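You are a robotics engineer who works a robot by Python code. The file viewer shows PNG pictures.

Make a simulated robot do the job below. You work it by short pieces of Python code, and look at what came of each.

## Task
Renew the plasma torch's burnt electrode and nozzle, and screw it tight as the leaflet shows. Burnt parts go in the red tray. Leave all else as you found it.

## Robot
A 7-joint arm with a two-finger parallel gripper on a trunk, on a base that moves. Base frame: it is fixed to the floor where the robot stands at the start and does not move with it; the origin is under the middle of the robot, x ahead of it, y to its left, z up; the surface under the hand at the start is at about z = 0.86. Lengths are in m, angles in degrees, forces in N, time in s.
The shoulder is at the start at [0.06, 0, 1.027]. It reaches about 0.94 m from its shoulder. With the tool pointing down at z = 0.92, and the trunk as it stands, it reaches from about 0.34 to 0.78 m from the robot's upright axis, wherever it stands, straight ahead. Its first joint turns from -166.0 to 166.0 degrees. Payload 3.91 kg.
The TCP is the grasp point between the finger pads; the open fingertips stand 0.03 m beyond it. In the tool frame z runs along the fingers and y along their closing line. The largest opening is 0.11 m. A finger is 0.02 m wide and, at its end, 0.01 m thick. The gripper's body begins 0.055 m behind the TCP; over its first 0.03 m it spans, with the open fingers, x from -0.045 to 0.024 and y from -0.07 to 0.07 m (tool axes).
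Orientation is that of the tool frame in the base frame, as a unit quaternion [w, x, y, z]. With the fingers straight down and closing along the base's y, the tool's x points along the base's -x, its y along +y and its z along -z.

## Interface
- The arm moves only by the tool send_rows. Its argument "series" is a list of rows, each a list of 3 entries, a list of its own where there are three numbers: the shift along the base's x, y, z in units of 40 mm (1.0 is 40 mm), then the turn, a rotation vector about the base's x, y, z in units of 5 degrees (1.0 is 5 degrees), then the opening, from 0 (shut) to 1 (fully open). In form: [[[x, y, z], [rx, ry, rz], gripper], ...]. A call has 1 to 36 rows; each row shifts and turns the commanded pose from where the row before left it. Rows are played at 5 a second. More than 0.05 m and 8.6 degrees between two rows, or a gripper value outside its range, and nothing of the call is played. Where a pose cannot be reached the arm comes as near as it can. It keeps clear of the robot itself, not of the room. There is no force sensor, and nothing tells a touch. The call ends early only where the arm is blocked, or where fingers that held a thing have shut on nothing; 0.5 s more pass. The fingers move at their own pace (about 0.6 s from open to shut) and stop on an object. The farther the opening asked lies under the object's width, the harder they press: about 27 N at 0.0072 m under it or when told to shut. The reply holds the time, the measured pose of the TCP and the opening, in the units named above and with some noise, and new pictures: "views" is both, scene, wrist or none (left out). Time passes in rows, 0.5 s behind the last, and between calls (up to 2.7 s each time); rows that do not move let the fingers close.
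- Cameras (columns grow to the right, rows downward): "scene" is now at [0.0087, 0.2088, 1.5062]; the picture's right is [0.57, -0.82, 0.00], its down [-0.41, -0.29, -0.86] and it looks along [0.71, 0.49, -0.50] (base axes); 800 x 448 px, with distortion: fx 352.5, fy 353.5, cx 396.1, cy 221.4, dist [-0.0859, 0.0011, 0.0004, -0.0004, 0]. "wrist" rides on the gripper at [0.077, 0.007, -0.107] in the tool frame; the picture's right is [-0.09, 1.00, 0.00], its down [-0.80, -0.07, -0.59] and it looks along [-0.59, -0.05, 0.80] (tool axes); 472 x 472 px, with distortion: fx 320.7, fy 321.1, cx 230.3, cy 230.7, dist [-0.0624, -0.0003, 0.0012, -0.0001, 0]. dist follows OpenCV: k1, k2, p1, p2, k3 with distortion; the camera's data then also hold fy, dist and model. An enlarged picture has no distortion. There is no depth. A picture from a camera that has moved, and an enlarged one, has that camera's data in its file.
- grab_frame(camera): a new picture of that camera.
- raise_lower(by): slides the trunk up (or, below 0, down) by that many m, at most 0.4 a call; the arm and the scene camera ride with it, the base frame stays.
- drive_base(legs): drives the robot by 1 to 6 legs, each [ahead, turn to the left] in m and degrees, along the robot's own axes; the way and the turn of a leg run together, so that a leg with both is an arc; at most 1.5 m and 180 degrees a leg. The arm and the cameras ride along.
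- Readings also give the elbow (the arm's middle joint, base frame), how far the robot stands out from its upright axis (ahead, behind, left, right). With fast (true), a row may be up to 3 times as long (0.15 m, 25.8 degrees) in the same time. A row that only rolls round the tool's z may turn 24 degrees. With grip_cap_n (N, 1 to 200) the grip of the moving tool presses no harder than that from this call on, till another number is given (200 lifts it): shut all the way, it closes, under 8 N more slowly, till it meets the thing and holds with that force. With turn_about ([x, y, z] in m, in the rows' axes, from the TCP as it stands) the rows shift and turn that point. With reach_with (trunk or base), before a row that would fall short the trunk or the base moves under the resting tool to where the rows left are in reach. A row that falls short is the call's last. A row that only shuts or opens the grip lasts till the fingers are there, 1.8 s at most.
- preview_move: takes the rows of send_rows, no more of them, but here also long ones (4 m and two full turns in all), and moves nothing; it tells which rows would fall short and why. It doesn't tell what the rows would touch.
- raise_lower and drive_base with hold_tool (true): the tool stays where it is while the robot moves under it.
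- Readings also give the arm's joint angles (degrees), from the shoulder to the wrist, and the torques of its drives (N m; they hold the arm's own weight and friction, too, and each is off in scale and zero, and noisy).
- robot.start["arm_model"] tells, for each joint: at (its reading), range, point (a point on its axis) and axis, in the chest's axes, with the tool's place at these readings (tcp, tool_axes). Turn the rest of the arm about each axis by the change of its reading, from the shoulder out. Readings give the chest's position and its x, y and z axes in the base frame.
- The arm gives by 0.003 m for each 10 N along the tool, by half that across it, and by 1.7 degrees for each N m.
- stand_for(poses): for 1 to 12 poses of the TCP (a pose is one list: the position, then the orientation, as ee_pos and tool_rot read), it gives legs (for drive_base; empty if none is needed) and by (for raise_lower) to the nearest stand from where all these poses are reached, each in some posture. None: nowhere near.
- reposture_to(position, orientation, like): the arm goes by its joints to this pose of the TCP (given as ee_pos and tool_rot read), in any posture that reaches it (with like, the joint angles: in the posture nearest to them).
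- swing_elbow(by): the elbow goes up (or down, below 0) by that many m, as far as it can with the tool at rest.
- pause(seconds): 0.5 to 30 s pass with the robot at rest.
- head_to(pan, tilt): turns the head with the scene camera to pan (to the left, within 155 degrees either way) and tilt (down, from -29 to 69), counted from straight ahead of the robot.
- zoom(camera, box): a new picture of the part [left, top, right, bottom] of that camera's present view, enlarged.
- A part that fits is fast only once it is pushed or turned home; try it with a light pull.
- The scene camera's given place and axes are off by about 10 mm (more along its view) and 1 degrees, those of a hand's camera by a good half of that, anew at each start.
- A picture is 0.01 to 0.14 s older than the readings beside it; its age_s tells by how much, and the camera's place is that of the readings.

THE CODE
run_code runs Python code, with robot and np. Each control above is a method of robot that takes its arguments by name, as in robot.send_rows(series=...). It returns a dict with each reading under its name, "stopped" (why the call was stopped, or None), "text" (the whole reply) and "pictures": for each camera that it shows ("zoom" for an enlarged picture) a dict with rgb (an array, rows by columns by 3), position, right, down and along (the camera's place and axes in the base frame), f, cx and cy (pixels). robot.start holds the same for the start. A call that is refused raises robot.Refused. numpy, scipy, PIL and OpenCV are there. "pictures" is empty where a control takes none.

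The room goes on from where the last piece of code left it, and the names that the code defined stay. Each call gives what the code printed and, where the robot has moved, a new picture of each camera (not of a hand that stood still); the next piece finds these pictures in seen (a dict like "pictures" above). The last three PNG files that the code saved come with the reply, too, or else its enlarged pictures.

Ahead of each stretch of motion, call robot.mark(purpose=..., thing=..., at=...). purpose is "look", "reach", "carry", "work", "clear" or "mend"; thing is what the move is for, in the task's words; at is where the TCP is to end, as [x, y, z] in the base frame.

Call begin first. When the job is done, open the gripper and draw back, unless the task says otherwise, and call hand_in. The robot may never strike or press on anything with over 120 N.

Request:
begin()

```text
The code runs in /workdir/runs/start0.
clock: 0.0
ee_pos: [0.4541, -0.149, 1.1753]
tool_rot: [0.001, 0.0, 1.0, 0.0]
gripper_width: 0.1098
joint angles: [18.4, 4.8, -2.6, 95.2, 0.2, 80.0, -21.0]
joint torques: [0.03, -11.24, -0.96, -7.93, -0.14, 0.02, 0.01]
elbow: [0.1267, -0.0254, 1.4068]
trunk travel left (down, up): [-0.472, 0.138]
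robot x, y, heading: [0.0002, 0.0012, -0.1]
stands out: [0.504, 0.25, 0.282, 0.258]
chest position: [-0.0005, -0.0001, 1.0273]
chest axes: [[1.0, 0.0, 0.0], [0.0, 1.0, 0.0], [0.0, 0.0, 1.0]]
head pan, tilt: [34.6, 30.1]
at 0 s; pictures: scene, wrist
```

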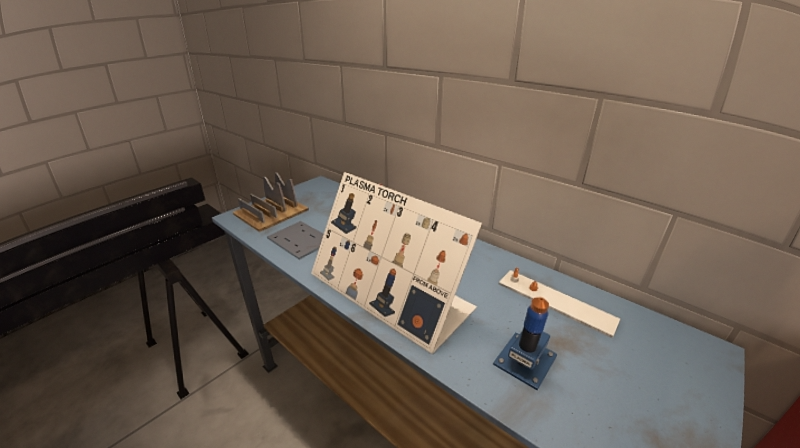

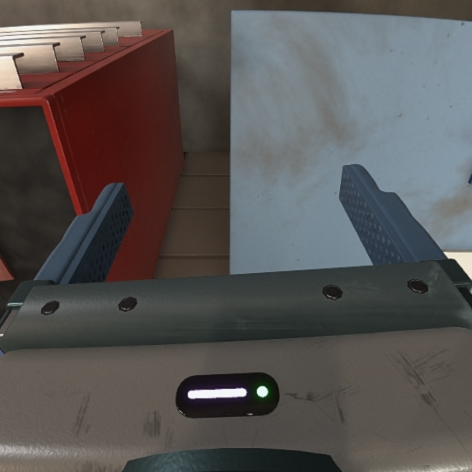

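```python
from PIL import Image
import json
print(robot.start.keys())
print(robot.start['arm_model'])
def z(cam,box,name):
    r=robot.zoom(camera=cam,box=box)
    p=r['pictures']['zoom']
    Image.fromarray(p['rgb']).save(name)
    print(name,p['rgb'].shape,{k:v for k,v in p.items() if k!='rgb'})
    return p
a=z('scene',[305,165,490,355],'z1.png')
b=z('scene',[480,255,630,395],'z2.png')
```

```text
dict_keys(['stopped', 'text', 'clock', 'ee_pos', 'tool_rot', 'gripper_width', 'joint angles', 'joint torques', 'elbow', 'trunk travel left (down, up)', 'robot x, y, heading', 'stands out', 'chest position', 'chest axes', 'head pan, tilt', 'pictures', 'arm_model'])
{'at': [18.38, 4.85, -2.56, 95.16, 0.22, 80.0, -20.96], 'range': [[-164.0, 164.0], [-84.0, 118.0], [-147.0, 147.0], [2.0, 147.0], [-164.0, 164.0], [-115.0, 115.0], [-172.0, 172.0]], 'point': [[0.06, 0.0, -0.1599], [0.06, 0.0, 0.0001], [0.0691, -0.0031, 0.1137], [0.1256, -0.0236, 0.3755], [0.2348, -0.0653, 0.3933], [0.4537, -0.1492, 0.3519], [0.4537, -0.1492, 0.2819]], 'axis': [[0.0, 0.0, -1.0], [0.3153, 0.949, 0.0], [0.0802, -0.0267, 0.9964], [0.3572, 0.934, -0.0037], [0.9196, -0.3524, -0.1738], [0.3578, 0.9338, 0.0], [0.0, 0.0, -1.0]], 'slides': [False, False, False, False, False, False, False], 'tcp': [0.4536, -0.1492, 0.1469], 'tool_axes': [[-1.0, 0.0001, 0.0], [0.0001, 1.0, 0.0], [0.0, 0.0, -1.0]]}
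z1.png (448, 800, 3) {'position': array([0.0087, 0.2088, 1.5062]), 'right': array([ 0.5679, -0.8231,  0.    ]), 'down': array([-0.4133, -0.2852, -0.8648]), 'along': array([ 0.7118,  0.4911, -0.5022]), 'f': 820.5, 'cx': 396.4, 'cy': 132.0, 'age_s': 0.044}
z2.png (448, 800, 3) {'position': array([0.0087, 0.2088, 1.5062]), 'right': array([ 0.5679, -0.8231,  0.    ]), 'down': array([-0.4133, -0.2852, -0.8648]), 'along': array([ 0.7118,  0.4911, -0.5022]), 'f': 1041.1, 'cx': -94.9, 'cy': -99.6, 'age_s': 0.044}
at 0 s; pictures: z1.png, z2.png
```

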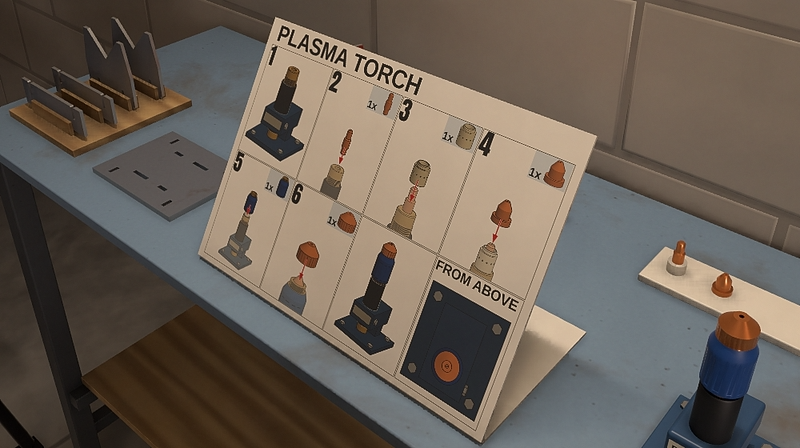

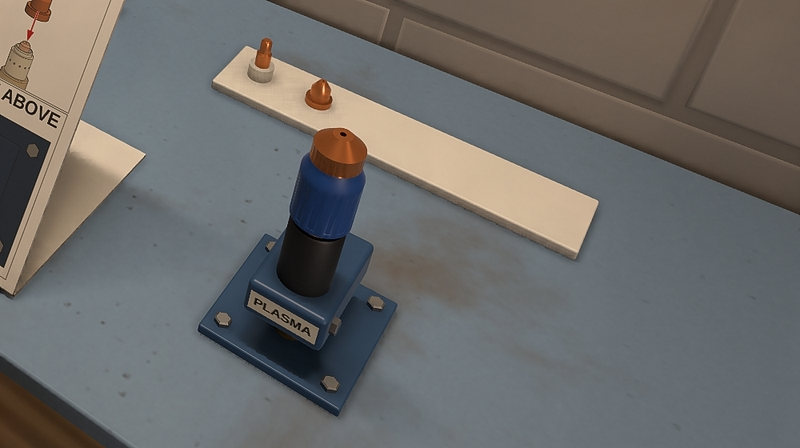

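```python
a=z('scene',[325,180,425,255],'z1.png')
b=z('scene',[385,205,485,285],'z2.png')
c=z('scene',[310,228,410,318],'z3.png')
```

```text
z1.png (448, 800, 3) {'position': array([0.0087, 0.2088, 1.5062]), 'right': array([ 0.5679, -0.8231,  0.    ]), 'down': array([-0.4133, -0.2852, -0.8648]), 'along': array([ 0.7118,  0.4911, -0.5022]), 'f': 2104.1, 'cx': 526.6, 'cy': 247.3, 'age_s': 0.044}
z2.png (448, 800, 3) {'position': array([0.0087, 0.2088, 1.5062]), 'right': array([ 0.5679, -0.8231,  0.    ]), 'down': array([-0.4133, -0.2852, -0.8648]), 'along': array([ 0.7118,  0.4911, -0.5022]), 'f': 1965.8, 'cx': 180.9, 'cy': 91.3, 'age_s': 0.044}
z3.png (448, 800, 3) {'position': array([0.0087, 0.2088, 1.5062]), 'right': array([ 0.5679, -0.8231,  0.    ]), 'down': array([-0.4133, -0.2852, -0.8648]), 'along': array([ 0.7118,  0.4911, -0.5022]), 'f': 1739.5, 'cx': 580.1, 'cy': -32.8, 'age_s': 0.044}
at 0 s; pictures: z1.png, z2.png, z3.png
```

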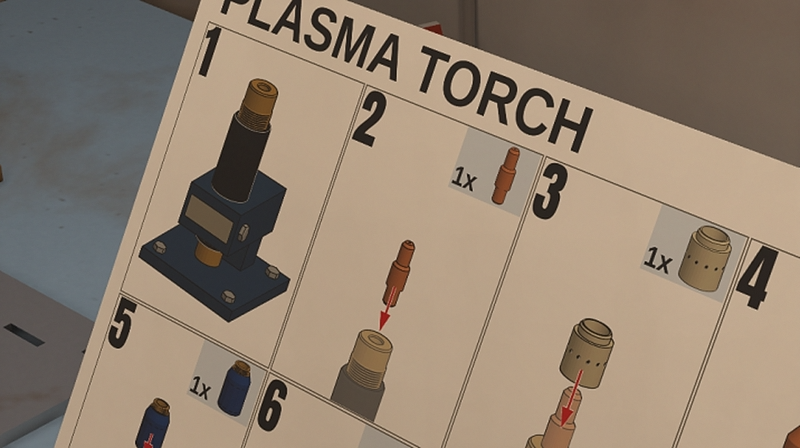

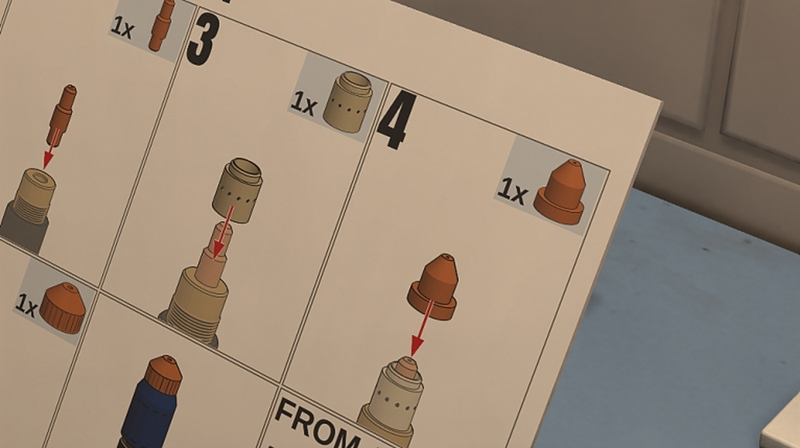

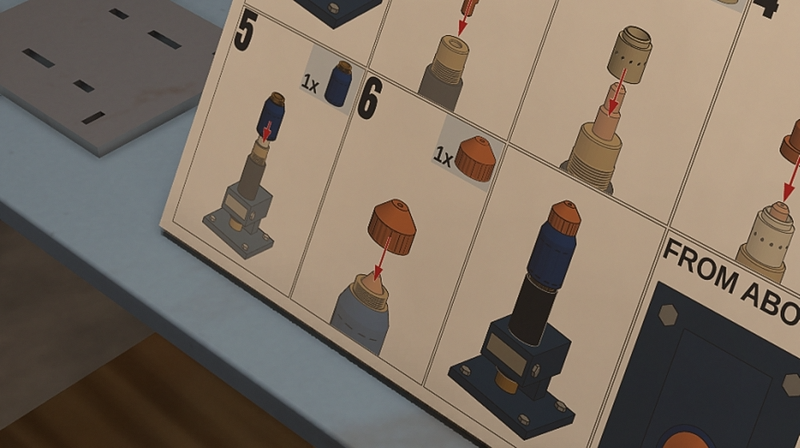

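```python
a=z('scene',[495,290,575,365],'z1.png')
b=z('scene',[490,245,570,320],'z2.png')
c=z('scene',[340,150,420,225],'z3.png')
```

```text
z1.png (448, 800, 3) {'position': array([0.0087, 0.2088, 1.5062]), 'right': array([ 0.5679, -0.8231,  0.    ]), 'down': array([-0.4133, -0.2852, -0.8648]), 'along': array([ 0.7118,  0.4911, -0.5022]), 'f': 1976.9, 'cx': -402.5, 'cy': -387.6, 'age_s': 0.044}
z2.png (448, 800, 3) {'position': array([0.0087, 0.2088, 1.5062]), 'right': array([ 0.5679, -0.8231,  0.    ]), 'down': array([-0.4133, -0.2852, -0.8648]), 'along': array([ 0.7118,  0.4911, -0.5022]), 'f': 2037.0, 'cx': -390.9, 'cy': -137.1, 'age_s': 0.044}
z3.png (448, 800, 3) {'position': array([0.0087, 0.2088, 1.5062]), 'right': array([ 0.5679, -0.8231,  0.    ]), 'down': array([-0.4133, -0.2852, -0.8648]), 'along': array([ 0.7118,  0.4911, -0.5022]), 'f': 2101.0, 'cx': 496.3, 'cy': 426.5, 'age_s': 0.044}
at 0 s; pictures: z1.png, z2.png, z3.png
```

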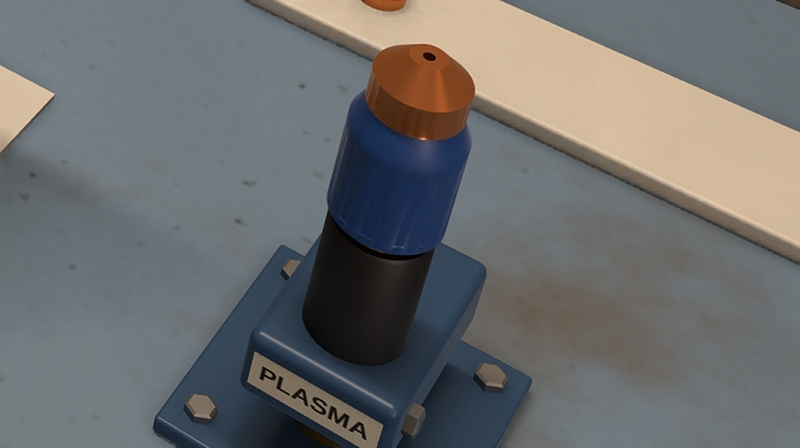

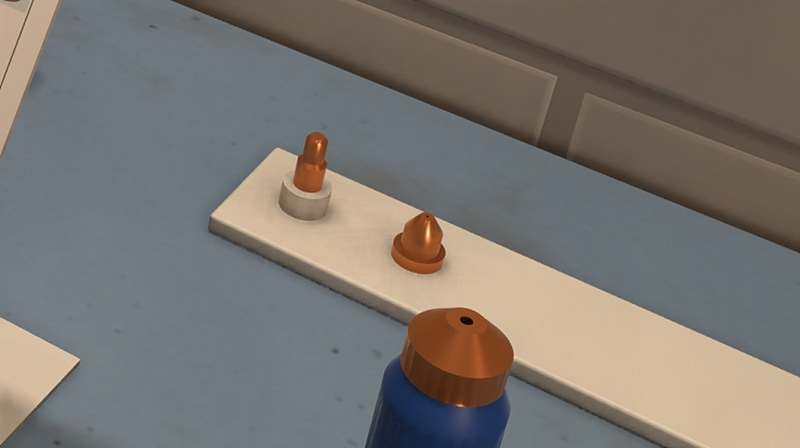

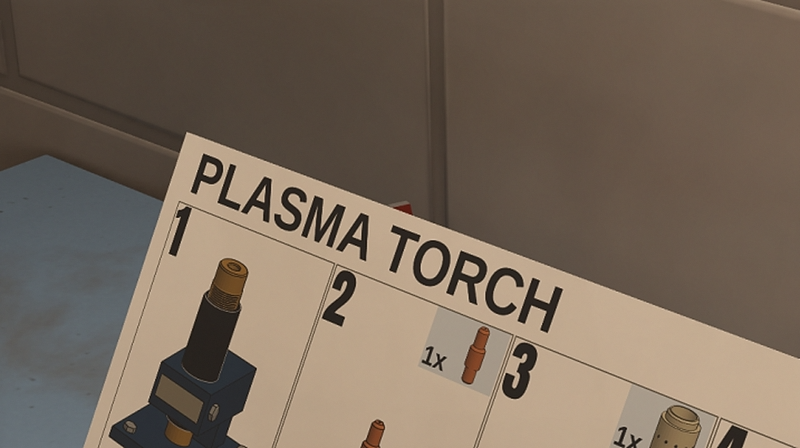

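```python
import cv2
from scipy.spatial.transform import Rotation as R
np.set_printoptions(precision=4,suppress=True)
S=robot.start['pictures']['scene']; W=robot.start['pictures']['wrist']
print({k:v for k,v in S.items() if k!='rgb'});print({k:v for k,v in W.items() if k!='rgb'})
def Kof(p):
    return np.array([[p['f'],0,p['cx']],[0,p.get('fy',p['f']),p['cy']],[0,0,1.]]),np.array(p.get('dist',[0,0,0,0,0]),float)
def Rof(p):
    return np.array([p['right'],p['down'],p['along']]).T
def ray(p,u,v):
    K,d=Kof(p)
    x=cv2.undistortPointsIter(np.array([[[u,v]]],float),K,d,None,None,(3,100,1e-10))[0,0]
    r=Rof(p)@np.array([x[0],x[1],1]); return r/np.linalg.norm(r)
def onz(p,u,v,zz):
    r=ray(p,u,v);o=np.array(p['position']);return o+r*(zz-o[2])/r[2]
def proj(p,X):
    K,d=Kof(p);X=np.atleast_2d(np.array(X,float))
    c=(X-np.array(p['position']))@Rof(p)
    return cv2.projectPoints(c,np.zeros(3),np.zeros(3),K,d)[0][:,0,:]
for n,(u,v) in dict(tblFR=(745,349),tblFL=(321,176),tblNL=(212,219),tblN=(530,444),leafR=(434,353),leafL=(313,274),leafBack=(477,307),baseN=(537,390),baseL=(492,362),baseR=(557,354),stripL=(499,281),stripR=(614,336),stripRB=(620,320),el=(515,279),noz=(534,289),red=(377,183)).items():
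    print(n,onz(S,u,v,0.86))
print(onz(W,232,11,0.86),onz(W,230,270,0.86),onz(W,470,20,0.86),onz(W,447,253,0.86))
print(ray(S,377,183))
```

```text
{'position': array([0.0087, 0.2088, 1.5062]), 'right': array([ 0.5679, -0.8231,  0.    ]), 'down': array([-0.4133, -0.2852, -0.8648]), 'along': array([ 0.7118,  0.4911, -0.5022]), 'f': 352.5, 'cx': 396.1, 'cy': 221.4, 'fy': 353.5, 'dist': array([-0.0859,  0.0011,  0.0004, -0.0004,  0.    ]), 'model': 'radial', 'age_s': 0.044}
{'position': array([ 0.3758, -0.143 ,  1.2807]), 'right': array([0.0879, 0.9961, 0.0001]), 'down': array([ 0.8001, -0.0707,  0.5956]), 'along': array([ 0.5933, -0.0522, -0.8033]), 'f': 320.7, 'cx': 230.3, 'cy': 230.7, 'fy': 321.1, 'dist': array([-0.0624, -0.0003,  0.0012, -0.0001,  0.    ]), 'model': 'radial', 'age_s': 0.027}
tblFR [ 0.9003 -0.2092  0.86  ]
tblFL [1.0736 1.3741 0.86  ]
tblNL [0.5439 1.4248 0.86  ]
tblN [0.4082 0.1921 0.86  ]
leafR [0.4907 0.438  0.86  ]
leafL [0.5357 0.8673 0.86  ]
leafBack [0.681  0.4176 0.86  ]
baseN [0.5251 0.215  0.86  ]
baseL [0.5402 0.3198 0.86  ]
baseR [0.6413 0.2029 0.86  ]
stripL [0.8136 0.4076 0.86  ]
stripR [0.7716 0.0958 0.86  ]
stripRB [0.8385 0.0889 0.86  ]
el [0.8481 0.372  0.86  ]
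noz [0.8353 0.3129 0.86  ]
red [1.1581 1.1062 0.86  ]
[ 0.3851 -0.1418  0.86  ] [ 0.7739 -0.1786  0.86  ] [0.4087 0.1323 0.86  ] [0.7691 0.2093 0.86  ]
[ 0.7206  0.5626 -0.4051]
at 0 s; pictures: none, as the robot has not moved
```

```python
robot.mark(purpose='look',thing='red tray',at=list(robot.start['ee_pos']))
r=robot.head_to(pan=-25,tilt=38)
print(r['text'])
S2=r['pictures']['scene']
```

```text
clock: 1.7
ee_pos: [0.4541, -0.149, 1.1753]
tool_rot: [0.001, 0.0, 1.0, 0.0]
gripper_width: 0.1098
joint angles: [18.4, 4.8, -2.6, 95.2, 0.2, 80.0, -21.0]
joint torques: [0.36, -10.82, -0.72, -7.93, -0.15, 0.02, -0.04]
elbow: [0.1267, -0.0254, 1.4068]
trunk travel left (down, up): [-0.472, 0.138]
robot x, y, heading: [0.0002, 0.0012, -0.1]
stands out: [0.504, 0.25, 0.258, 0.258]
chest position: [-0.0005, -0.0002, 1.0273]
chest axes: [[1.0, 0.0, 0.0], [0.0, 1.0, 0.0], [0.0, 0.0, 1.0]]
head pan, tilt: [-25.0, 37.9]
at 2 s; pictures: scene, wrist
```

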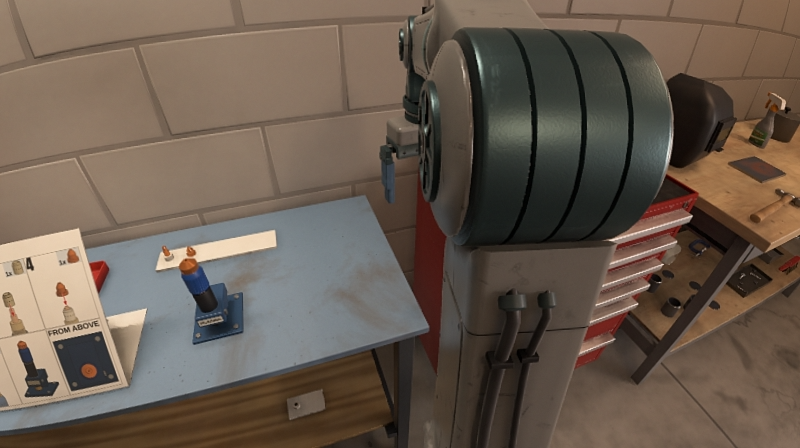

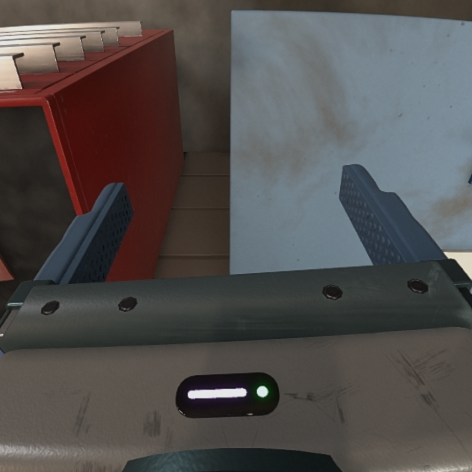

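```python
print({k:v for k,v in S2.items() if k!='rgb'})
Z1a=a;Z1b=b
Z2a=z('scene',[60,230,160,320],'z1.png')
Z2b=z('scene',[165,250,265,350],'z2.png')
Z2c=z('scene',[140,215,220,290],'z3.png')
print(onz(S2,105,262,0.89),onz(S2,100,290,0.86))
```

```text
{'position': array([0.0126, 0.1085, 1.4925]), 'right': array([-0.4232, -0.906 ,  0.    ]), 'down': array([-0.5568,  0.26  , -0.7889]), 'along': array([ 0.7148, -0.3339, -0.6145]), 'f': 352.5, 'cx': 396.1, 'cy': 221.4, 'fy': 353.5, 'dist': array([-0.0859,  0.0011,  0.0004, -0.0004,  0.    ]), 'model': 'radial', 'age_s': 0.034}
z1.png (448, 800, 3) {'position': array([0.0126, 0.1085, 1.4925]), 'right': array([-0.4232, -0.906 ,  0.    ]), 'down': array([-0.5568,  0.26  , -0.7889]), 'along': array([ 0.7148, -0.3339, -0.6145]), 'f': 1572.2, 'cx': 1783.3, 'cy': -39.7, 'age_s': 0.034}
z2.png (448, 800, 3) {'position': array([0.0126, 0.1085, 1.4925]), 'right': array([-0.4232, -0.906 ,  0.    ]), 'down': array([-0.5568,  0.26  , -0.7889]), 'along': array([ 0.7148, -0.3339, -0.6145]), 'f': 1484.2, 'cx': 1192.5, 'cy': -121.7, 'age_s': 0.034}
z3.png (448, 800, 3) {'position': array([0.0126, 0.1085, 1.4925]), 'right': array([-0.4232, -0.906 ,  0.    ]), 'down': array([-0.5568,  0.26  , -0.7889]), 'along': array([ 0.7148, -0.3339, -0.6145]), 'f': 1999.4, 'cx': 1677.0, 'cy': 38.8, 'age_s': 0.034}
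[0.8773 0.5317 0.89  ] [0.8093 0.5472 0.86  ]
at 2 s; pictures: z1.png, z2.png, z3.png
```

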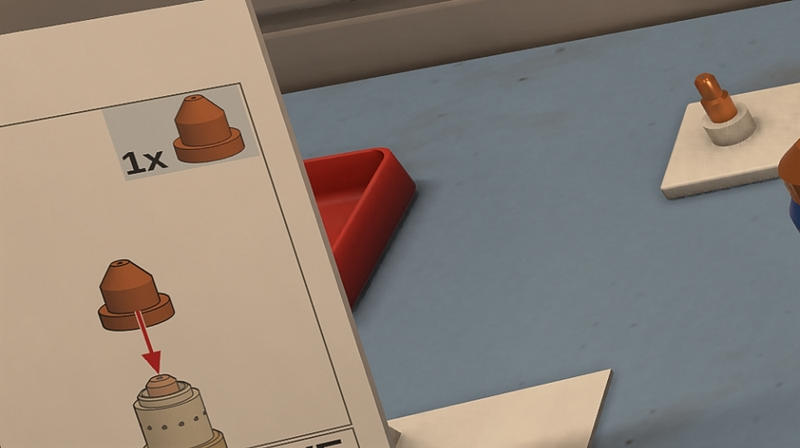

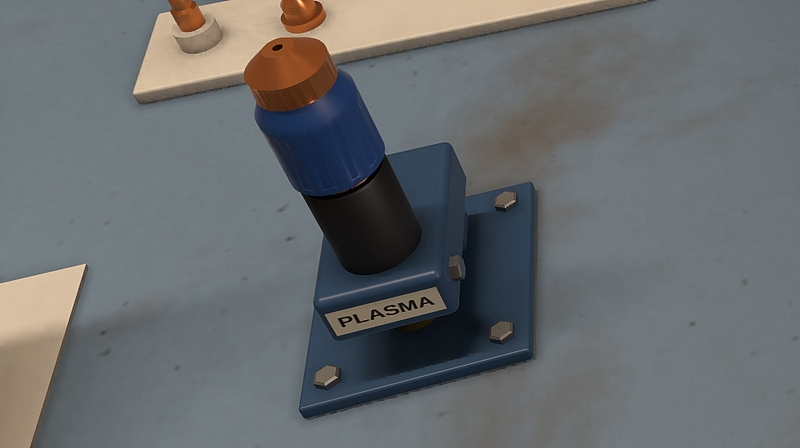

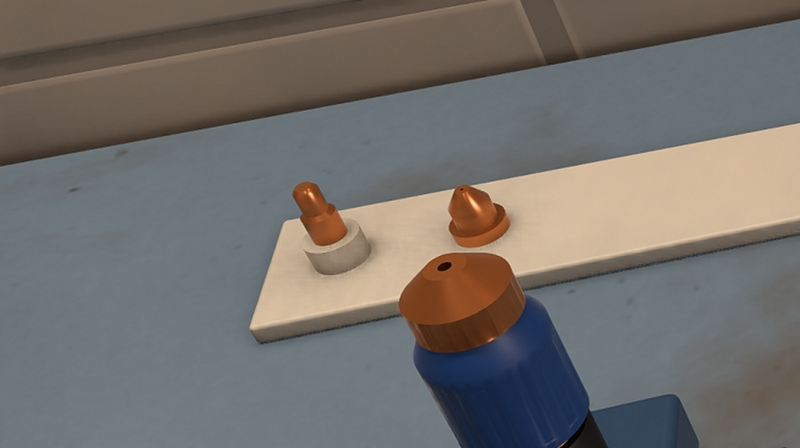

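```python
def tri(obs):
    A=np.zeros((3,3));b=np.zeros(3)
    for p,u,v in obs:
        d=ray(p,u,v);M=np.eye(3)-np.outer(d,d);A+=M;b+=M@np.array(p['position'])
    X=np.linalg.solve(A,b)
    return X,[np.round(proj(p,X)[0]-[u,v],1) for p,u,v in obs]
print('tip',tri([(Z1a,429,57),(Z2b,277.5,47)]))
print('bolt FL',tri([(Z1a,201,405),(Z2b,326,374)]))
print('bolt BR',tri([(Z1a,491,374),(Z2b,506,199)]))
print('el',tri([(Z1b,317,135),(Z2c,305,185)]))
print('noz',tri([(Z1b,427.5,215.5),(Z2c,462.5,188.5)]))
print('strip corner',tri([(Z1b,210,217),(Z2c,251,328)]))
print('leaf back',tri([(Z1b,79,360),(Z2b,86,265)]))
print('tray',onz(Z2a,416,187,0.86),onz(Z2a,355,308,0.86),onz(Z2a,388,149,0.89))
```

```text
tip (array([0.5449, 0.2583, 1.0762]), [array([  7. , -11.9]), array([ 1.1, 10.9])])
bolt FL (array([0.527 , 0.2977, 0.9027]), [array([  7.5, -12.5]), array([ 0.7, 11.9])])
bolt BR (array([0.5991, 0.2147, 0.9034]), [array([  6.3, -11. ]), array([1. , 9.3])])
el (array([0.8145, 0.3651, 0.9285]), [array([ 4.6, -7.9]), array([ 1.2, 10. ])])
noz (array([0.796 , 0.3085, 0.9202]), [array([ 4.6, -7.9]), array([1.1, 9.5])])
strip corner (array([0.7773, 0.3963, 0.8912]), [array([ 5.3, -8.9]), array([ 1. , 11.7])])
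leaf back (array([0.6615, 0.4108, 0.8851]), [array([ 5.6, -9.3]), array([0.6, 9.4])])
tray [0.8833 0.5354 0.86  ] [0.7951 0.5468 0.86  ] [0.8822 0.5344 0.89  ]
at 2 s; pictures: none, as the robot has not moved
```

```python
q0=[0,0,1,0]
try:
    r=robot.stand_for(poses=[[0.57,0.26,1.0]+q0,[0.57,0.26,1.15]+q0,[0.845,0.37,0.92]+q0,[0.83,0.59,0.93]+q0,[0.81,0.18,0.92]+q0]);print(r['text'])
except Exception as e: print(e)
robot.mark(purpose='look',thing='bench',at=list(robot.start['ee_pos']))
r=robot.head_to(pan=15,tilt=62)
S3=r['pictures']['scene'];print({k:v for k,v in S3.items() if k!='rgb'})
```

```text
legs: [[0.0, 59.0], [0.4373, 0.0], [0.0, -59.0]]
by: 0.0
{'position': array([-0.0073,  0.1685,  1.4564]), 'right': array([ 0.2577, -0.9662,  0.    ]), 'down': array([-0.8525, -0.2274, -0.4707]), 'along': array([ 0.4548,  0.1213, -0.8823]), 'f': 352.5, 'cx': 396.1, 'cy': 221.4, 'fy': 353.5, 'dist': array([-0.0859,  0.0011,  0.0004, -0.0004,  0.    ]), 'model': 'radial', 'age_s': 0.038}
at 3 s; pictures: scene, wrist
```

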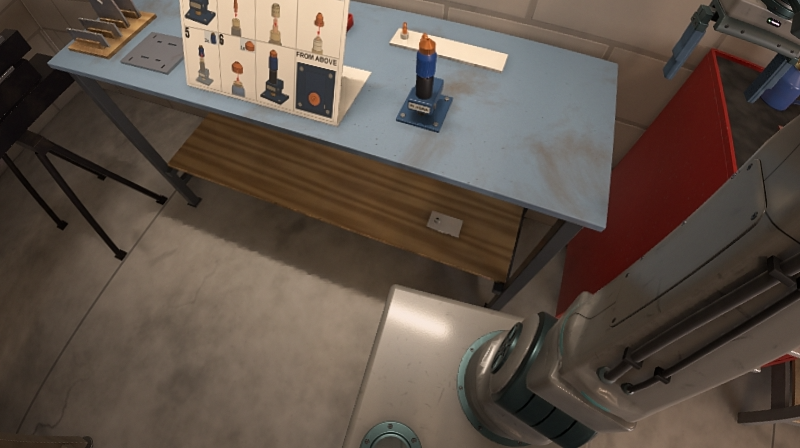

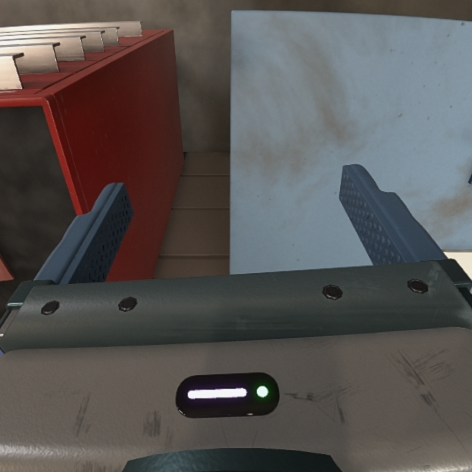

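```python
Z3a=z('scene',[375,20,475,135],'z1.png')
Z3b=z('scene',[375,5,455,80],'z2.png')
Z3c=z('scene',[290,0,400,130],'z3.png')
```

```text
z1.png (448, 800, 3) {'position': array([-0.0073,  0.1685,  1.4564]), 'right': array([ 0.2577, -0.9662,  0.    ]), 'down': array([-0.8525, -0.2274, -0.4707]), 'along': array([ 0.4548,  0.1213, -0.8823]), 'f': 1299.0, 'cx': 289.2, 'cy': 767.1, 'age_s': 0.038}
z2.png (448, 800, 3) {'position': array([-0.0073,  0.1685,  1.4564]), 'right': array([ 0.2577, -0.9662,  0.    ]), 'down': array([-0.8525, -0.2274, -0.4707]), 'along': array([ 0.4548,  0.1213, -0.8823]), 'f': 1946.7, 'cx': 291.0, 'cy': 1238.4, 'age_s': 0.038}
z3.png (448, 800, 3) {'position': array([-0.0073,  0.1685,  1.4564]), 'right': array([ 0.2577, -0.9662,  0.    ]), 'down': array([-0.8525, -0.2274, -0.4707]), 'along': array([ 0.4548,  0.1213, -0.8823]), 'f': 1130.8, 'cx': 571.4, 'cy': 742.0, 'age_s': 0.038}
at 3 s; pictures: z1.png, z2.png, z3.png
```

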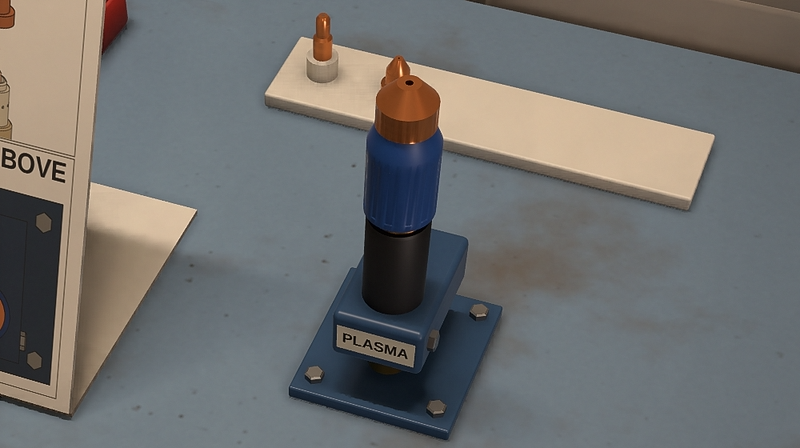

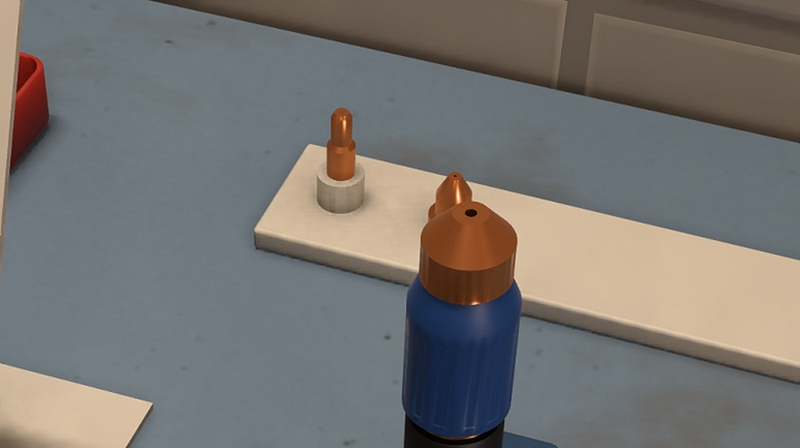

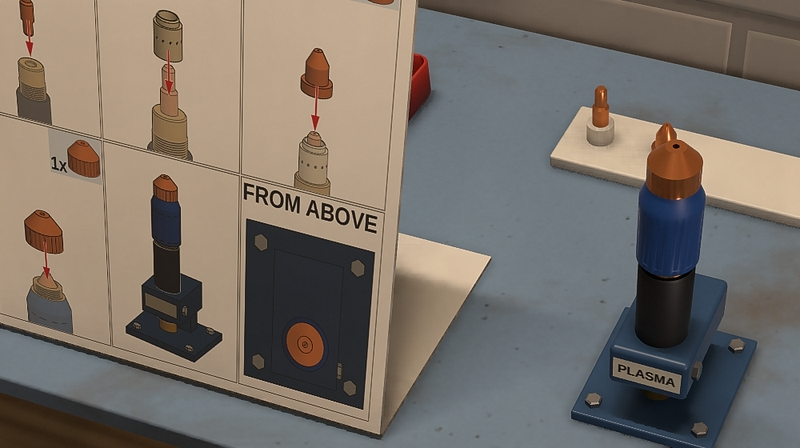

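```python
from scipy.optimize import least_squares
def corr(p,c):
    q=dict(p);Rm=Rof(p);U,_,Vt=np.linalg.svd(Rm);Rm=U@Vt
    q['position']=np.array(p['position'])+Rm@np.array(c[3:6])
    Rn=Rm@R.from_rotvec(c[:3]).as_matrix()
    q['right'],q['down'],q['along']=Rn.T
    return q
OBS={
'tip':[(Z1a,429,57),(Z2b,277.5,47),(Z3b,471,212.5),(Z3a,409.5,82.5),(Z1b,466.5,320.5),(Z2c,444.5,266.5)],
'bFL':[(Z1a,201,405),(Z2b,326,374),(Z3a,314,372)],
'bBR':[(Z1a,491,374),(Z2b,506,199),(Z3a,478,310)],
'bFR':[(Z2b,501,329),(Z3a,436,406)],
'noz':[(Z1b,427.5,215.5),(Z2c,462.5,188.5),(Z3b,455.5,175.5)],
'el':[(Z1b,317,135),(Z2c,305,185),(Z3b,341.5,111)],
'sc':[(Z1b,210,217),(Z2c,251,328),(Z3b,255,232)],
'lb':[(Z1b,79,360),(Z2b,86,265),(Z3b,152.5,403)],
'tFR':[(S,745,349),(S2,366,196),(S3,618,63)],
'tNR':[(S2,429,328),(S3,605.5,228)],
'tNL':[(S,212,219),(S3,47.5,62)],
'leafR':[(S,434,353),(S2,129,386),(S3,336,125.5)],
}
names=list(OBS)
def res(x):
    c=x[:6];out=list(c[:3]/0.015)+list(c[3:]/0.008)
    for i,n in enumerate(names):
        X=x[6+3*i:9+3*i]
        for p,u,v in OBS[n]: out+=list((proj(corr(p,c),X)[0]-[u,v])/0.8)
        if n in('lb','tFR','tNR','tNL','leafR'): out.append((X[2]-x[-1])/0.002)
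    out.append((x[-1]-0.86)/0.005)
    return np.array(out)
x0=np.r_[np.zeros(6),np.concatenate([tri(OBS[n])[0] for n in names]),0.86]
s=least_squares(res,x0);CS=s.x[:6]
print(np.degrees(CS[:3]),CS[3:],s.cost,s.x[-1])
for i,n in enumerate(names):print(n,s.x[6+3*i:9+3*i])
S3c=corr(S3,CS);Sc=corr(S,CS);S2c=corr(S2,CS)
print('left leg foot',onz(S3c,193,201,0),onz(Sc,269,367,0))
print('shelf L',tri([(S3c,168,163),(Sc,264,324)]))
print('shelf R',tri([(S3c,508,280),(S2c,395,424)]))
for zz in(0.2,0.25,0.3):print(onz(S3c,168,163,zz),onz(S3c,508,280,zz))
print('chest corner',onz(S3c,392,287,0.85))
print('leaf top R',tri([(Sc,481,222),(S2c,79,228)]))
print('tray',tri([(corr(Z2a,CS),388,149),(corr(Z3b,CS),42,56)]),onz(corr(Z2a,CS),416,187,0.86),onz(corr(Z2a,CS),355,308,0.86))
```

```text
[ 0.0841 -0.6607 -0.5163] [0.0091 0.0142 0.012 ] 16.73442425735859 0.860773725929149
tip [0.5602 0.2617 1.048 ]
bFL [0.5431 0.302  0.868 ]
bBR [0.622  0.2183 0.8655]
bFR [0.5366 0.2261 0.8671]
noz [0.8159 0.3165 0.8893]
el [0.8281 0.3732 0.9022]
sc [0.7923 0.405  0.8619]
lb [0.6694 0.4162 0.8601]
tFR [ 0.8923 -0.1914  0.8609]
tNR [ 0.3775 -0.1406  0.861 ]
tNL [0.5243 1.395  0.8609]
leafR [0.4803 0.4346 0.8611]
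left leg foot [0.5691 1.3746 0.    ] [ 0.5635  1.3677 -0.    ]
shelf L (array([0.6201, 1.4059, 0.2319]), [array([-0.1,  0.1]), array([ 0.1, -0. ])])
shelf R (array([ 0.3446, -0.042 ,  0.5638]), [array([1.1, 2.2]), array([-2.2, -1.4])])
[0.6373 1.4385 0.2   ] [ 0.5001 -0.1201  0.2   ]
[0.6112 1.3868 0.25  ] [ 0.4795 -0.1089  0.25  ]
[0.585  1.3352 0.3   ] [ 0.4588 -0.0977  0.3   ]
chest corner [0.1657 0.2187 0.85  ]
leaf top R (array([0.6497, 0.4303, 1.1116]), [array([-0.1,  0.2]), array([-0. , -0.3])])
tray (array([0.8345, 0.5189, 0.9003]), [array([-2., -1.]), array([1.2, 2.1])]) [0.8503 0.5268 0.86  ] [0.7643 0.5365 0.86  ]
at 3 s; pictures: none, as the robot has not moved
```

```python
robot.mark(purpose='reach',thing='plasma torch',at=[0.577,0.178,1.305])
r=robot.raise_lower(by=0.13);print(r['stopped'])
r=robot.drive_base(legs=[[0,84],[0.24,0],[0.145,-84]]);print(r['text'])
r=robot.head_to(pan=-20,tilt=48);print(r['text'])
last=r
```

```text
None
clock: 14.8
ee_pos: [0.5722, 0.1849, 1.3031]
tool_rot: [0.0, -0.002, 1.0, 0.0]
gripper_width: 0.1098
joint angles: [18.5, 4.8, -2.5, 95.1, 0.2, 80.0, -21.0]
joint torques: [0.18, -10.72, -1.01, -8.23, -0.1, 0.03, -0.06]
elbow: [0.2414, 0.309, 1.5333]
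trunk travel left (down, up): [-0.602, 0.008]
robot x, y, heading: [0.1206, 0.328, 0.1]
stands out: [0.504, 0.258, 0.26, 0.258]
chest position: [0.1178, 0.3319, 1.1565]
chest axes: [[1.0, 0.0038, 0.0001], [-0.0038, 1.0, -0.0001], [-0.0001, 0.0001, 1.0]]
head pan, tilt: [14.9, 61.9]
clock: 16.2
ee_pos: [0.5724, 0.1848, 1.303]
tool_rot: [0.0, -0.002, 1.0, 0.0]
gripper_width: 0.1098
joint angles: [18.5, 4.8, -2.5, 95.1, 0.2, 80.0, -21.0]
joint torques: [-0.16, -11.21, -0.69, -7.88, -0.16, 0.0, -0.07]
elbow: [0.2414, 0.309, 1.5333]
trunk travel left (down, up): [-0.602, 0.008]
robot x, y, heading: [0.1206, 0.328, 0.1]
stands out: [0.504, 0.258, 0.258, 0.258]
chest position: [0.1178, 0.3318, 1.1565]
chest axes: [[1.0, 0.0037, 0.0], [-0.0037, 1.0, 0.0], [0.0, 0.0, 1.0]]
head pan, tilt: [-19.9, 47.9]
at 16 s; pictures: scene, wrist
```

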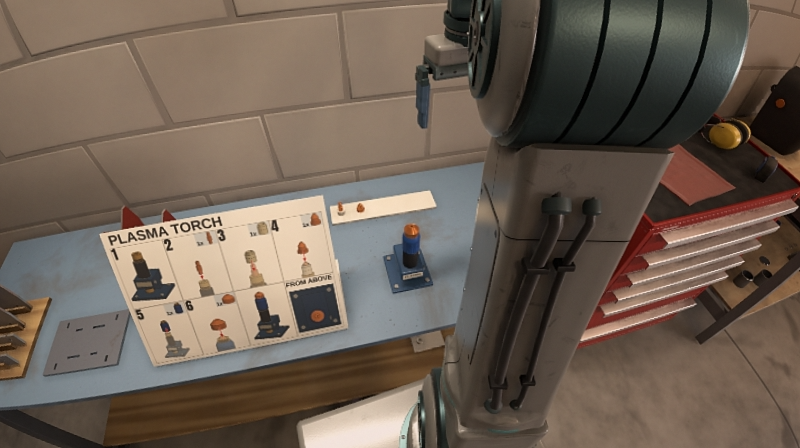

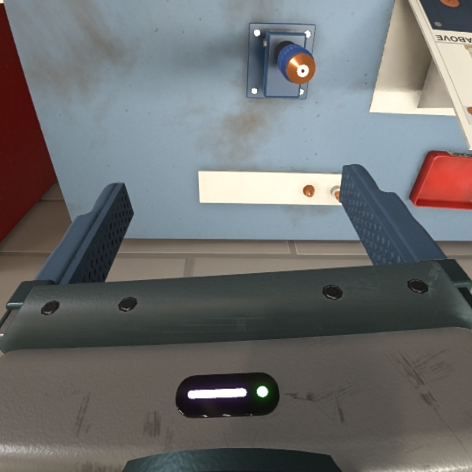

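```python
def z(cam,box,name=None):
    r=robot.zoom(camera=cam,box=[int(round(b)) for b in box])
    p=r['pictures']['zoom']
    for k in('ee_pos','tool_rot'):
        if k in r:p[k]=r[k]
    if name:Image.fromarray(p['rgb']).save(name)
    return p
W4=seen['wrist'];S4=seen['scene']
W4a=z('wrist',[238,16,328,106],'z1.png')
W4b=z('wrist',[280,150,360,230],'z2.png')
Z4a=z('scene',[370,215,450,295],'z3.png')
print({k:v for k,v in W4a.items() if k!='rgb'},W4a['rgb'].shape)
print(robot.grab_frame(camera='wrist').keys())
```

```text
{'position': array([0.4939, 0.19  , 1.4104]), 'right': array([ 0.0848,  0.9964, -0.0008]), 'down': array([ 0.8018, -0.0678,  0.5937]), 'along': array([ 0.5914, -0.051 , -0.8047]), 'f': 1556.0, 'cx': -29.6, 'cy': 1083.2, 'age_s': 0.033} (472, 472, 3)
dict_keys(['stopped', 'text', 'taken', 'pictures'])
at 16 s; pictures: z1.png, z2.png, z3.png
```

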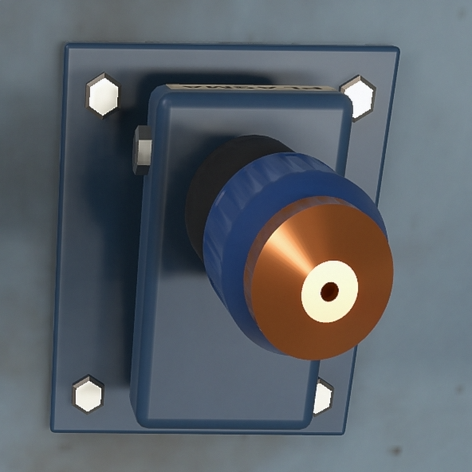

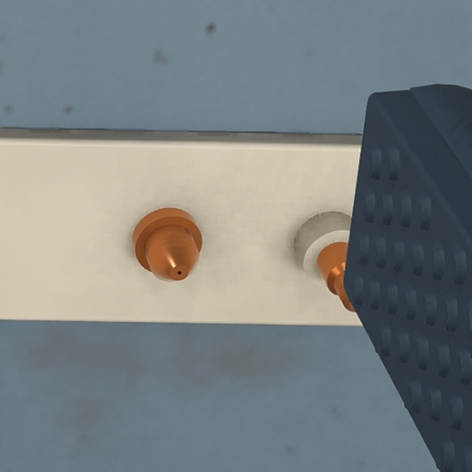

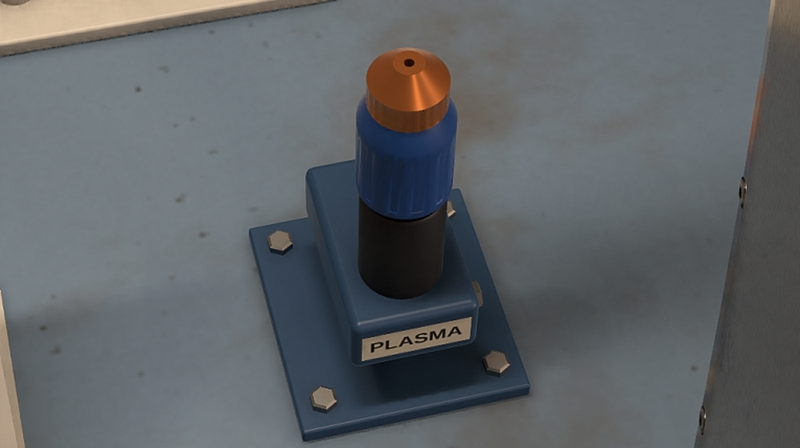

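```python
Z4b=z('scene',[320,175,400,245],'z3.png')
Z4ac=corr(Z4a,CS)
print('tip',tri([(Z4ac,409.5,62.5),(W4a,329.5,291.5)]))
print('bFL',tri([(Z4ac,323.5,397),(W4a,359,99)]))
print('bFR',tri([(Z4ac,496.5,361),(W4a,103,97)]))
print('bBL',tri([(Z4ac,280,239.5),(W4a,318,398)]))
for n,(u,v) in dict(t1=(427,152),t2=(411,203),t3=(471,157),t4=(471,208)).items():print(n,onz(W4,u,v,0.885))
for n,(u,v) in dict(s1=(198,171),s2=(200,202),noz=(308,189)).items():print(n,onz(W4,u,v,0.866))
def onaxis(p,u,v,xy):
    # height and radial miss of a pixel ray at a vertical axis
    d=ray(p,u,v);o=np.array(p['position']);t=((np.array(xy)-o[:2])@d[:2])/(d[:2]@d[:2]);X=o+t*d
    return X[2],np.cross(d[:2]/np.linalg.norm(d[:2]),np.array(xy)-X[:2])
def oncyl(p,u,v,xy,r):
    d=ray(p,u,v);o=np.array(p['position']);e=o[:2]-np.array(xy)
    a=d[:2]@d[:2];b=2*e@d[:2];c=e@e-r*r
    t=(-b-np.sqrt(max(b*b-4*a*c,0)))/2/a;return o+t*d
T=tri([(Z4ac,409.5,62.5),(W4a,329.5,291.5)])[0]
for n,uv in dict(capL=(357,130),capR=(457,130),shL=(366,82),shR=(451,82),bodyL=(359,250),bodyR=(445,250)).items():print(n,onaxis(Z4ac,*uv,T[:2]))
print('cap bottom',oncyl(Z4ac,403,220,T[:2],0.017),'shield bottom',oncyl(Z4ac,407,132,T[:2],0.0153),'shield edge',oncyl(Z4ac,408,112,T[:2],0.0153),'rib top',oncyl(Z4ac,406,162,T[:2],0.018),'body bottom',oncyl(Z4ac,401,298,T[:2],0.0165))
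```

```text
tip (array([0.5608, 0.2604, 1.0456]), [array([0.2, 0.1]), array([0.2, 0. ])])
bFL (array([0.5423, 0.3008, 0.8661]), [array([-0.6, -0.3]), array([-0.8, -0.9])])
bFR (array([0.5352, 0.2249, 0.8663]), [array([-1.4, -0.4]), array([-1.7, -1.5])])
bBL (array([0.625 , 0.2927, 0.8679]), [array([0.5, 0.3]), array([0.6, 0.3])])
t1 [0.7369 0.5178 0.885 ]
t2 [0.8426 0.5139 0.885 ]
t3 [0.7515 0.6038 0.885 ]
t4 [0.8638 0.6429 0.885 ]
s1 [0.7515 0.1073 0.866 ]
s2 [0.8186 0.1017 0.866 ]
noz [0.8069 0.3137 0.866 ]
capL (np.float64(1.0061611248821798), array(-0.0189))
capR (np.float64(1.0090862573451673), array(0.0192))
shL (np.float64(1.034155649680216), array(-0.0159))
shR (np.float64(1.036415015193953), array(0.0156))
bodyL (np.float64(0.9285567885544065), array(-0.0172))
bodyR (np.float64(0.9316898852643004), array(0.018))
cap bottom [0.5451 0.2667 0.9723] shield bottom [0.5466 0.2661 1.0241] shield edge [0.5466 0.2661 1.0356] rib top [0.5441 0.267  1.0097] body bottom [0.5453 0.2659 0.9187]
at 16 s; pictures: z3.png
```

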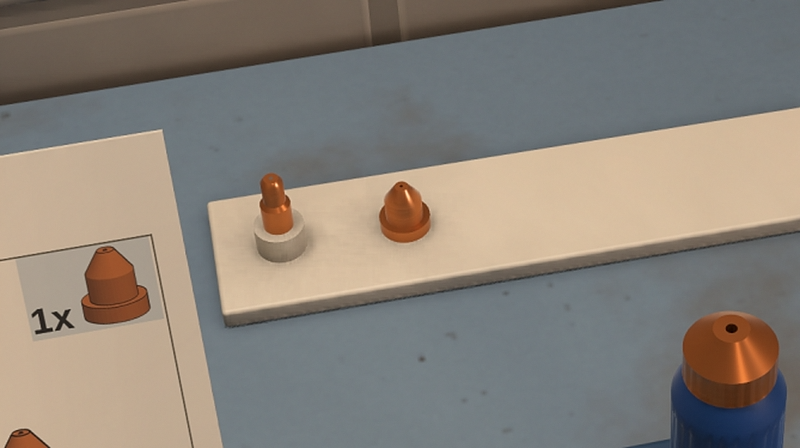

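```python
from scipy.spatial.transform import Slerp
R0=R.from_quat([0,1,0,0])
def Ryaw(a):return R.from_euler('z',a,degrees=True)*R0
def q2R(q):return R.from_quat([q[1],q[2],q[3],q[0]])
def yawof(r):
    M=(q2R(r['tool_rot'])*R0.inv());return M.as_euler('zyx',degrees=True)
C=dict(p=np.array(last['ee_pos'],float),yaw=float(yawof(last)[0]),g=1.0)
LOG=[]
def rows_to(p0,y0,g0,p,yaw,g,v=0.035,w=8.0,n=None,ease=True):
    d=np.array(p)-p0;dy=yaw-y0
    k=1.35 if ease else 1
    if n is None:n=max(1,int(np.ceil(max(np.linalg.norm(d)*k/v,abs(dy)/w))))
    t=np.linspace(0,1,n+1)
    s=t-0.35*np.sin(2*np.pi*t)/(2*np.pi) if ease else t
    return [[list(map(float,d*(s[i+1]-s[i])/0.04)),[0,0,float(dy/n/5)],float(g0+(g-g0)*t[i+1])] for i in range(n)]
def send(rows,**kw):
    global last
    for i in range(0,len(rows),36):
        part=rows[i:i+36]
        r=robot.send_rows(series=part,**kw);last=r
        for a,b,g in part:
            C['p']=C['p']+np.array(a)*0.04;C['yaw']+=b[2]*5;C['g']=g
        LOG.append((dict(C),{k:v for k,v in r.items() if k!='pictures'}))
        if r['stopped']:
            print('STOPPED',r['text']);raise RuntimeError('stopped')
    return r
def plan(*legs):
    p,y,g=C['p'].copy(),C['yaw'],C['g'];rows=[]
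    for L in legs:
        L=dict(L);p1=np.array(L.pop('p',p),float)+np.array(L.pop('d',[0,0,0]));y1=L.pop('yaw',y);g1=L.pop('g',g)
        rows+=rows_to(p,y,g,p1,y1,g1,**L);p,y,g=p1,y1,g1
    return rows
def st(r=None):
    r=r or last
    print('t',r['clock'],'cmd',C['p'],round(C['yaw'],1),'| err mm',np.round((np.array(r['ee_pos'])-C['p'])*1e3,1),'ypr',np.round(yawof(r),2),'w',r['gripper_width'],'\n   q',r['joint angles'],'tq',r['joint torques'],'chest z',r['chest position'][2])
def go(*legs,**kw):
    r=send(plan(*legs),**kw);st(r);return r
CW=np.zeros(6)
def zat(cam,X,size=80,name=None):
    p=robot.grab_frame(camera=cam)['pictures'][cam]
    u,v=proj(corr(p,CW if cam=='wrist' else CS),X)[0]
    H,Wd=p['rgb'].shape[:2];h=size/2
    u=min(max(u,h),Wd-h);v=min(max(v,h),H-h)
    q=z(cam,[u-h,v-h,u+h,v+h],name);q['cmd']=dict(C);q['rd']={k:v for k,v in last.items() if k not in('pictures','text')};q['full']=p
    return q
robot.mark(purpose='reach',thing='blue retaining cap',at=[0.561,0.260,1.01])
go(dict(p=[0.563,0.245,1.18],yaw=-85,g=0.8))
W5a=zat('wrist',T,80,'z1.png');W5b=zat('wrist',[0.58,0.26,0.866],150,'z2.png')
Image.fromarray(W5a['full']['rgb']).save('z3.png')
go(dict(p=[0.561,0.260,1.095],yaw=-168,g=0.55))
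```

```text
t 19.0 cmd [0.563 0.245 1.18 ] -85.0 | err mm [-0.1 -0.   0.6] ypr [-85.38  -0.08  -0.08] w 0.0873 
   q [9.8, 5.5, -3.4, 115.0, 0.4, 59.3, 72.1] tq [0.54, -10.95, -0.65, -7.23, -0.09, 0.01, -0.11] chest z 1.1565
t 21.6 cmd [0.561 0.26  1.095] -168.0 | err mm [ 0.3 -0.8  0.6] ypr [-167.94    0.23   -0.02] w 0.0606 
   q [1.0, 12.2, -11.1, 122.9, 3.4, 45.4, 154.0] tq [-0.27, -11.92, -1.14, -6.67, -0.1, -0.07, -0.06] chest z 1.1565
at 22 s; pictures: scene, wrist, z1.png, z2.png, z3.png
```

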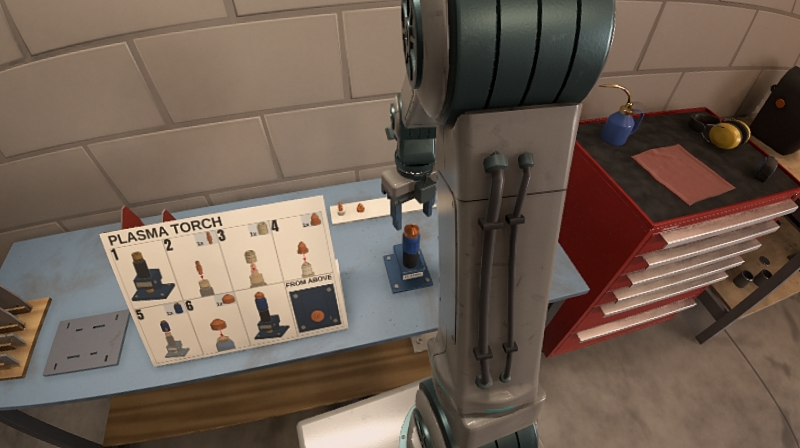

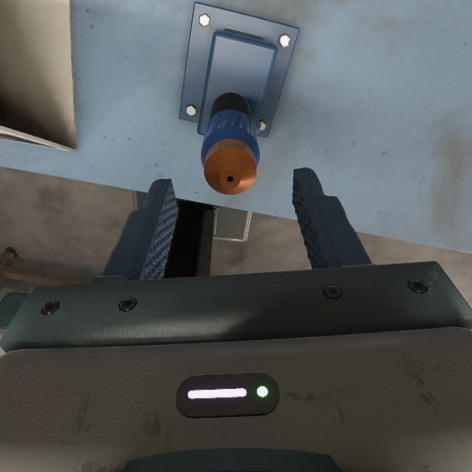

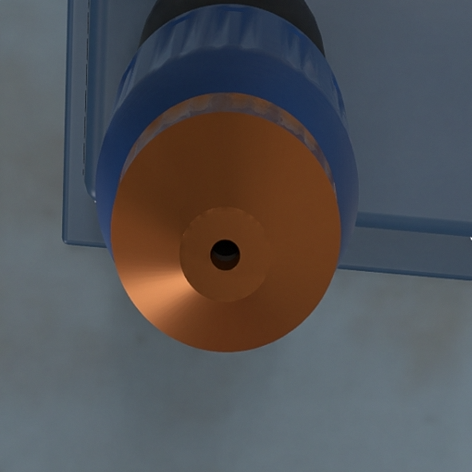

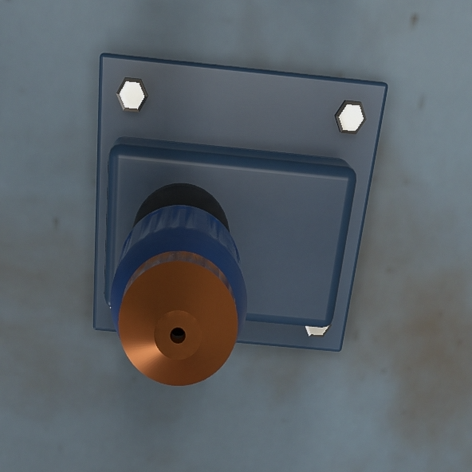

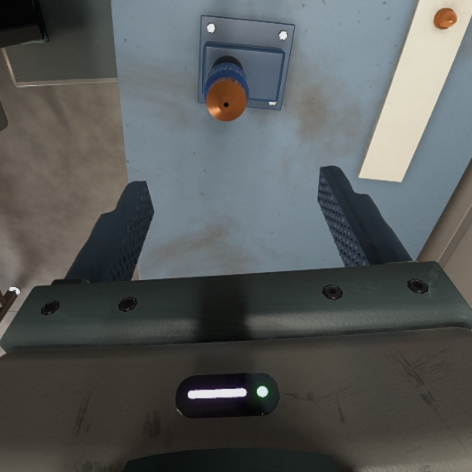

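```python
W6a=zat('wrist',T,80,'z1.png');W6b=z('wrist',[165,0,315,150],'z2.png')
Z6=z('scene',[375,175,450,250],'z3.png')
for p in (W5a,W6a):
    r=p['rd'];Rt=q2R(r['tool_rot'])
    print(Rt.inv().apply(np.array(p['position'])-r['ee_pos']),Rt.inv().apply(Rof(p).T))
Rt=q2R(robot.start['tool_rot']);print(Rt.inv().apply(np.array(W['position'])-robot.start['ee_pos']),Rt.inv().apply(Rof(W).T))
for i in range(4):
    p=robot.grab_frame(camera='wrist')['pictures']['wrist'];print(p['position'],p['along'],p['right'])
```

```text
[ 0.0773  0.0055 -0.107 ] [[-0.0865  0.9963 -0.0014]
 [-0.8017 -0.0703 -0.5936]
 [-0.5915 -0.0502  0.8048]]
[ 0.0758  0.0072 -0.1073] [[-0.0908  0.9958  0.0031]
 [-0.8016 -0.0712 -0.5936]
 [-0.5909 -0.0564  0.8048]]
[ 0.0781  0.006  -0.1056] [[-0.0879  0.9961  0.0001]
 [-0.8013 -0.0707 -0.594 ]
 [-0.5917 -0.0522  0.8045]]
[0.6374 0.268  1.2026] [-0.5928 -0.0686 -0.8024] [ 0.1193 -0.9928 -0.0032]
[0.6374 0.268  1.2026] [-0.5928 -0.0686 -0.8024] [ 0.1193 -0.9928 -0.0032]
[0.6374 0.268  1.2026] [-0.5928 -0.0686 -0.8024] [ 0.1193 -0.9928 -0.0032]
[0.6374 0.268  1.2026] [-0.5928 -0.0686 -0.8024] [ 0.1193 -0.9928 -0.0032]
at 22 s; pictures: z1.png, z2.png, z3.png
```

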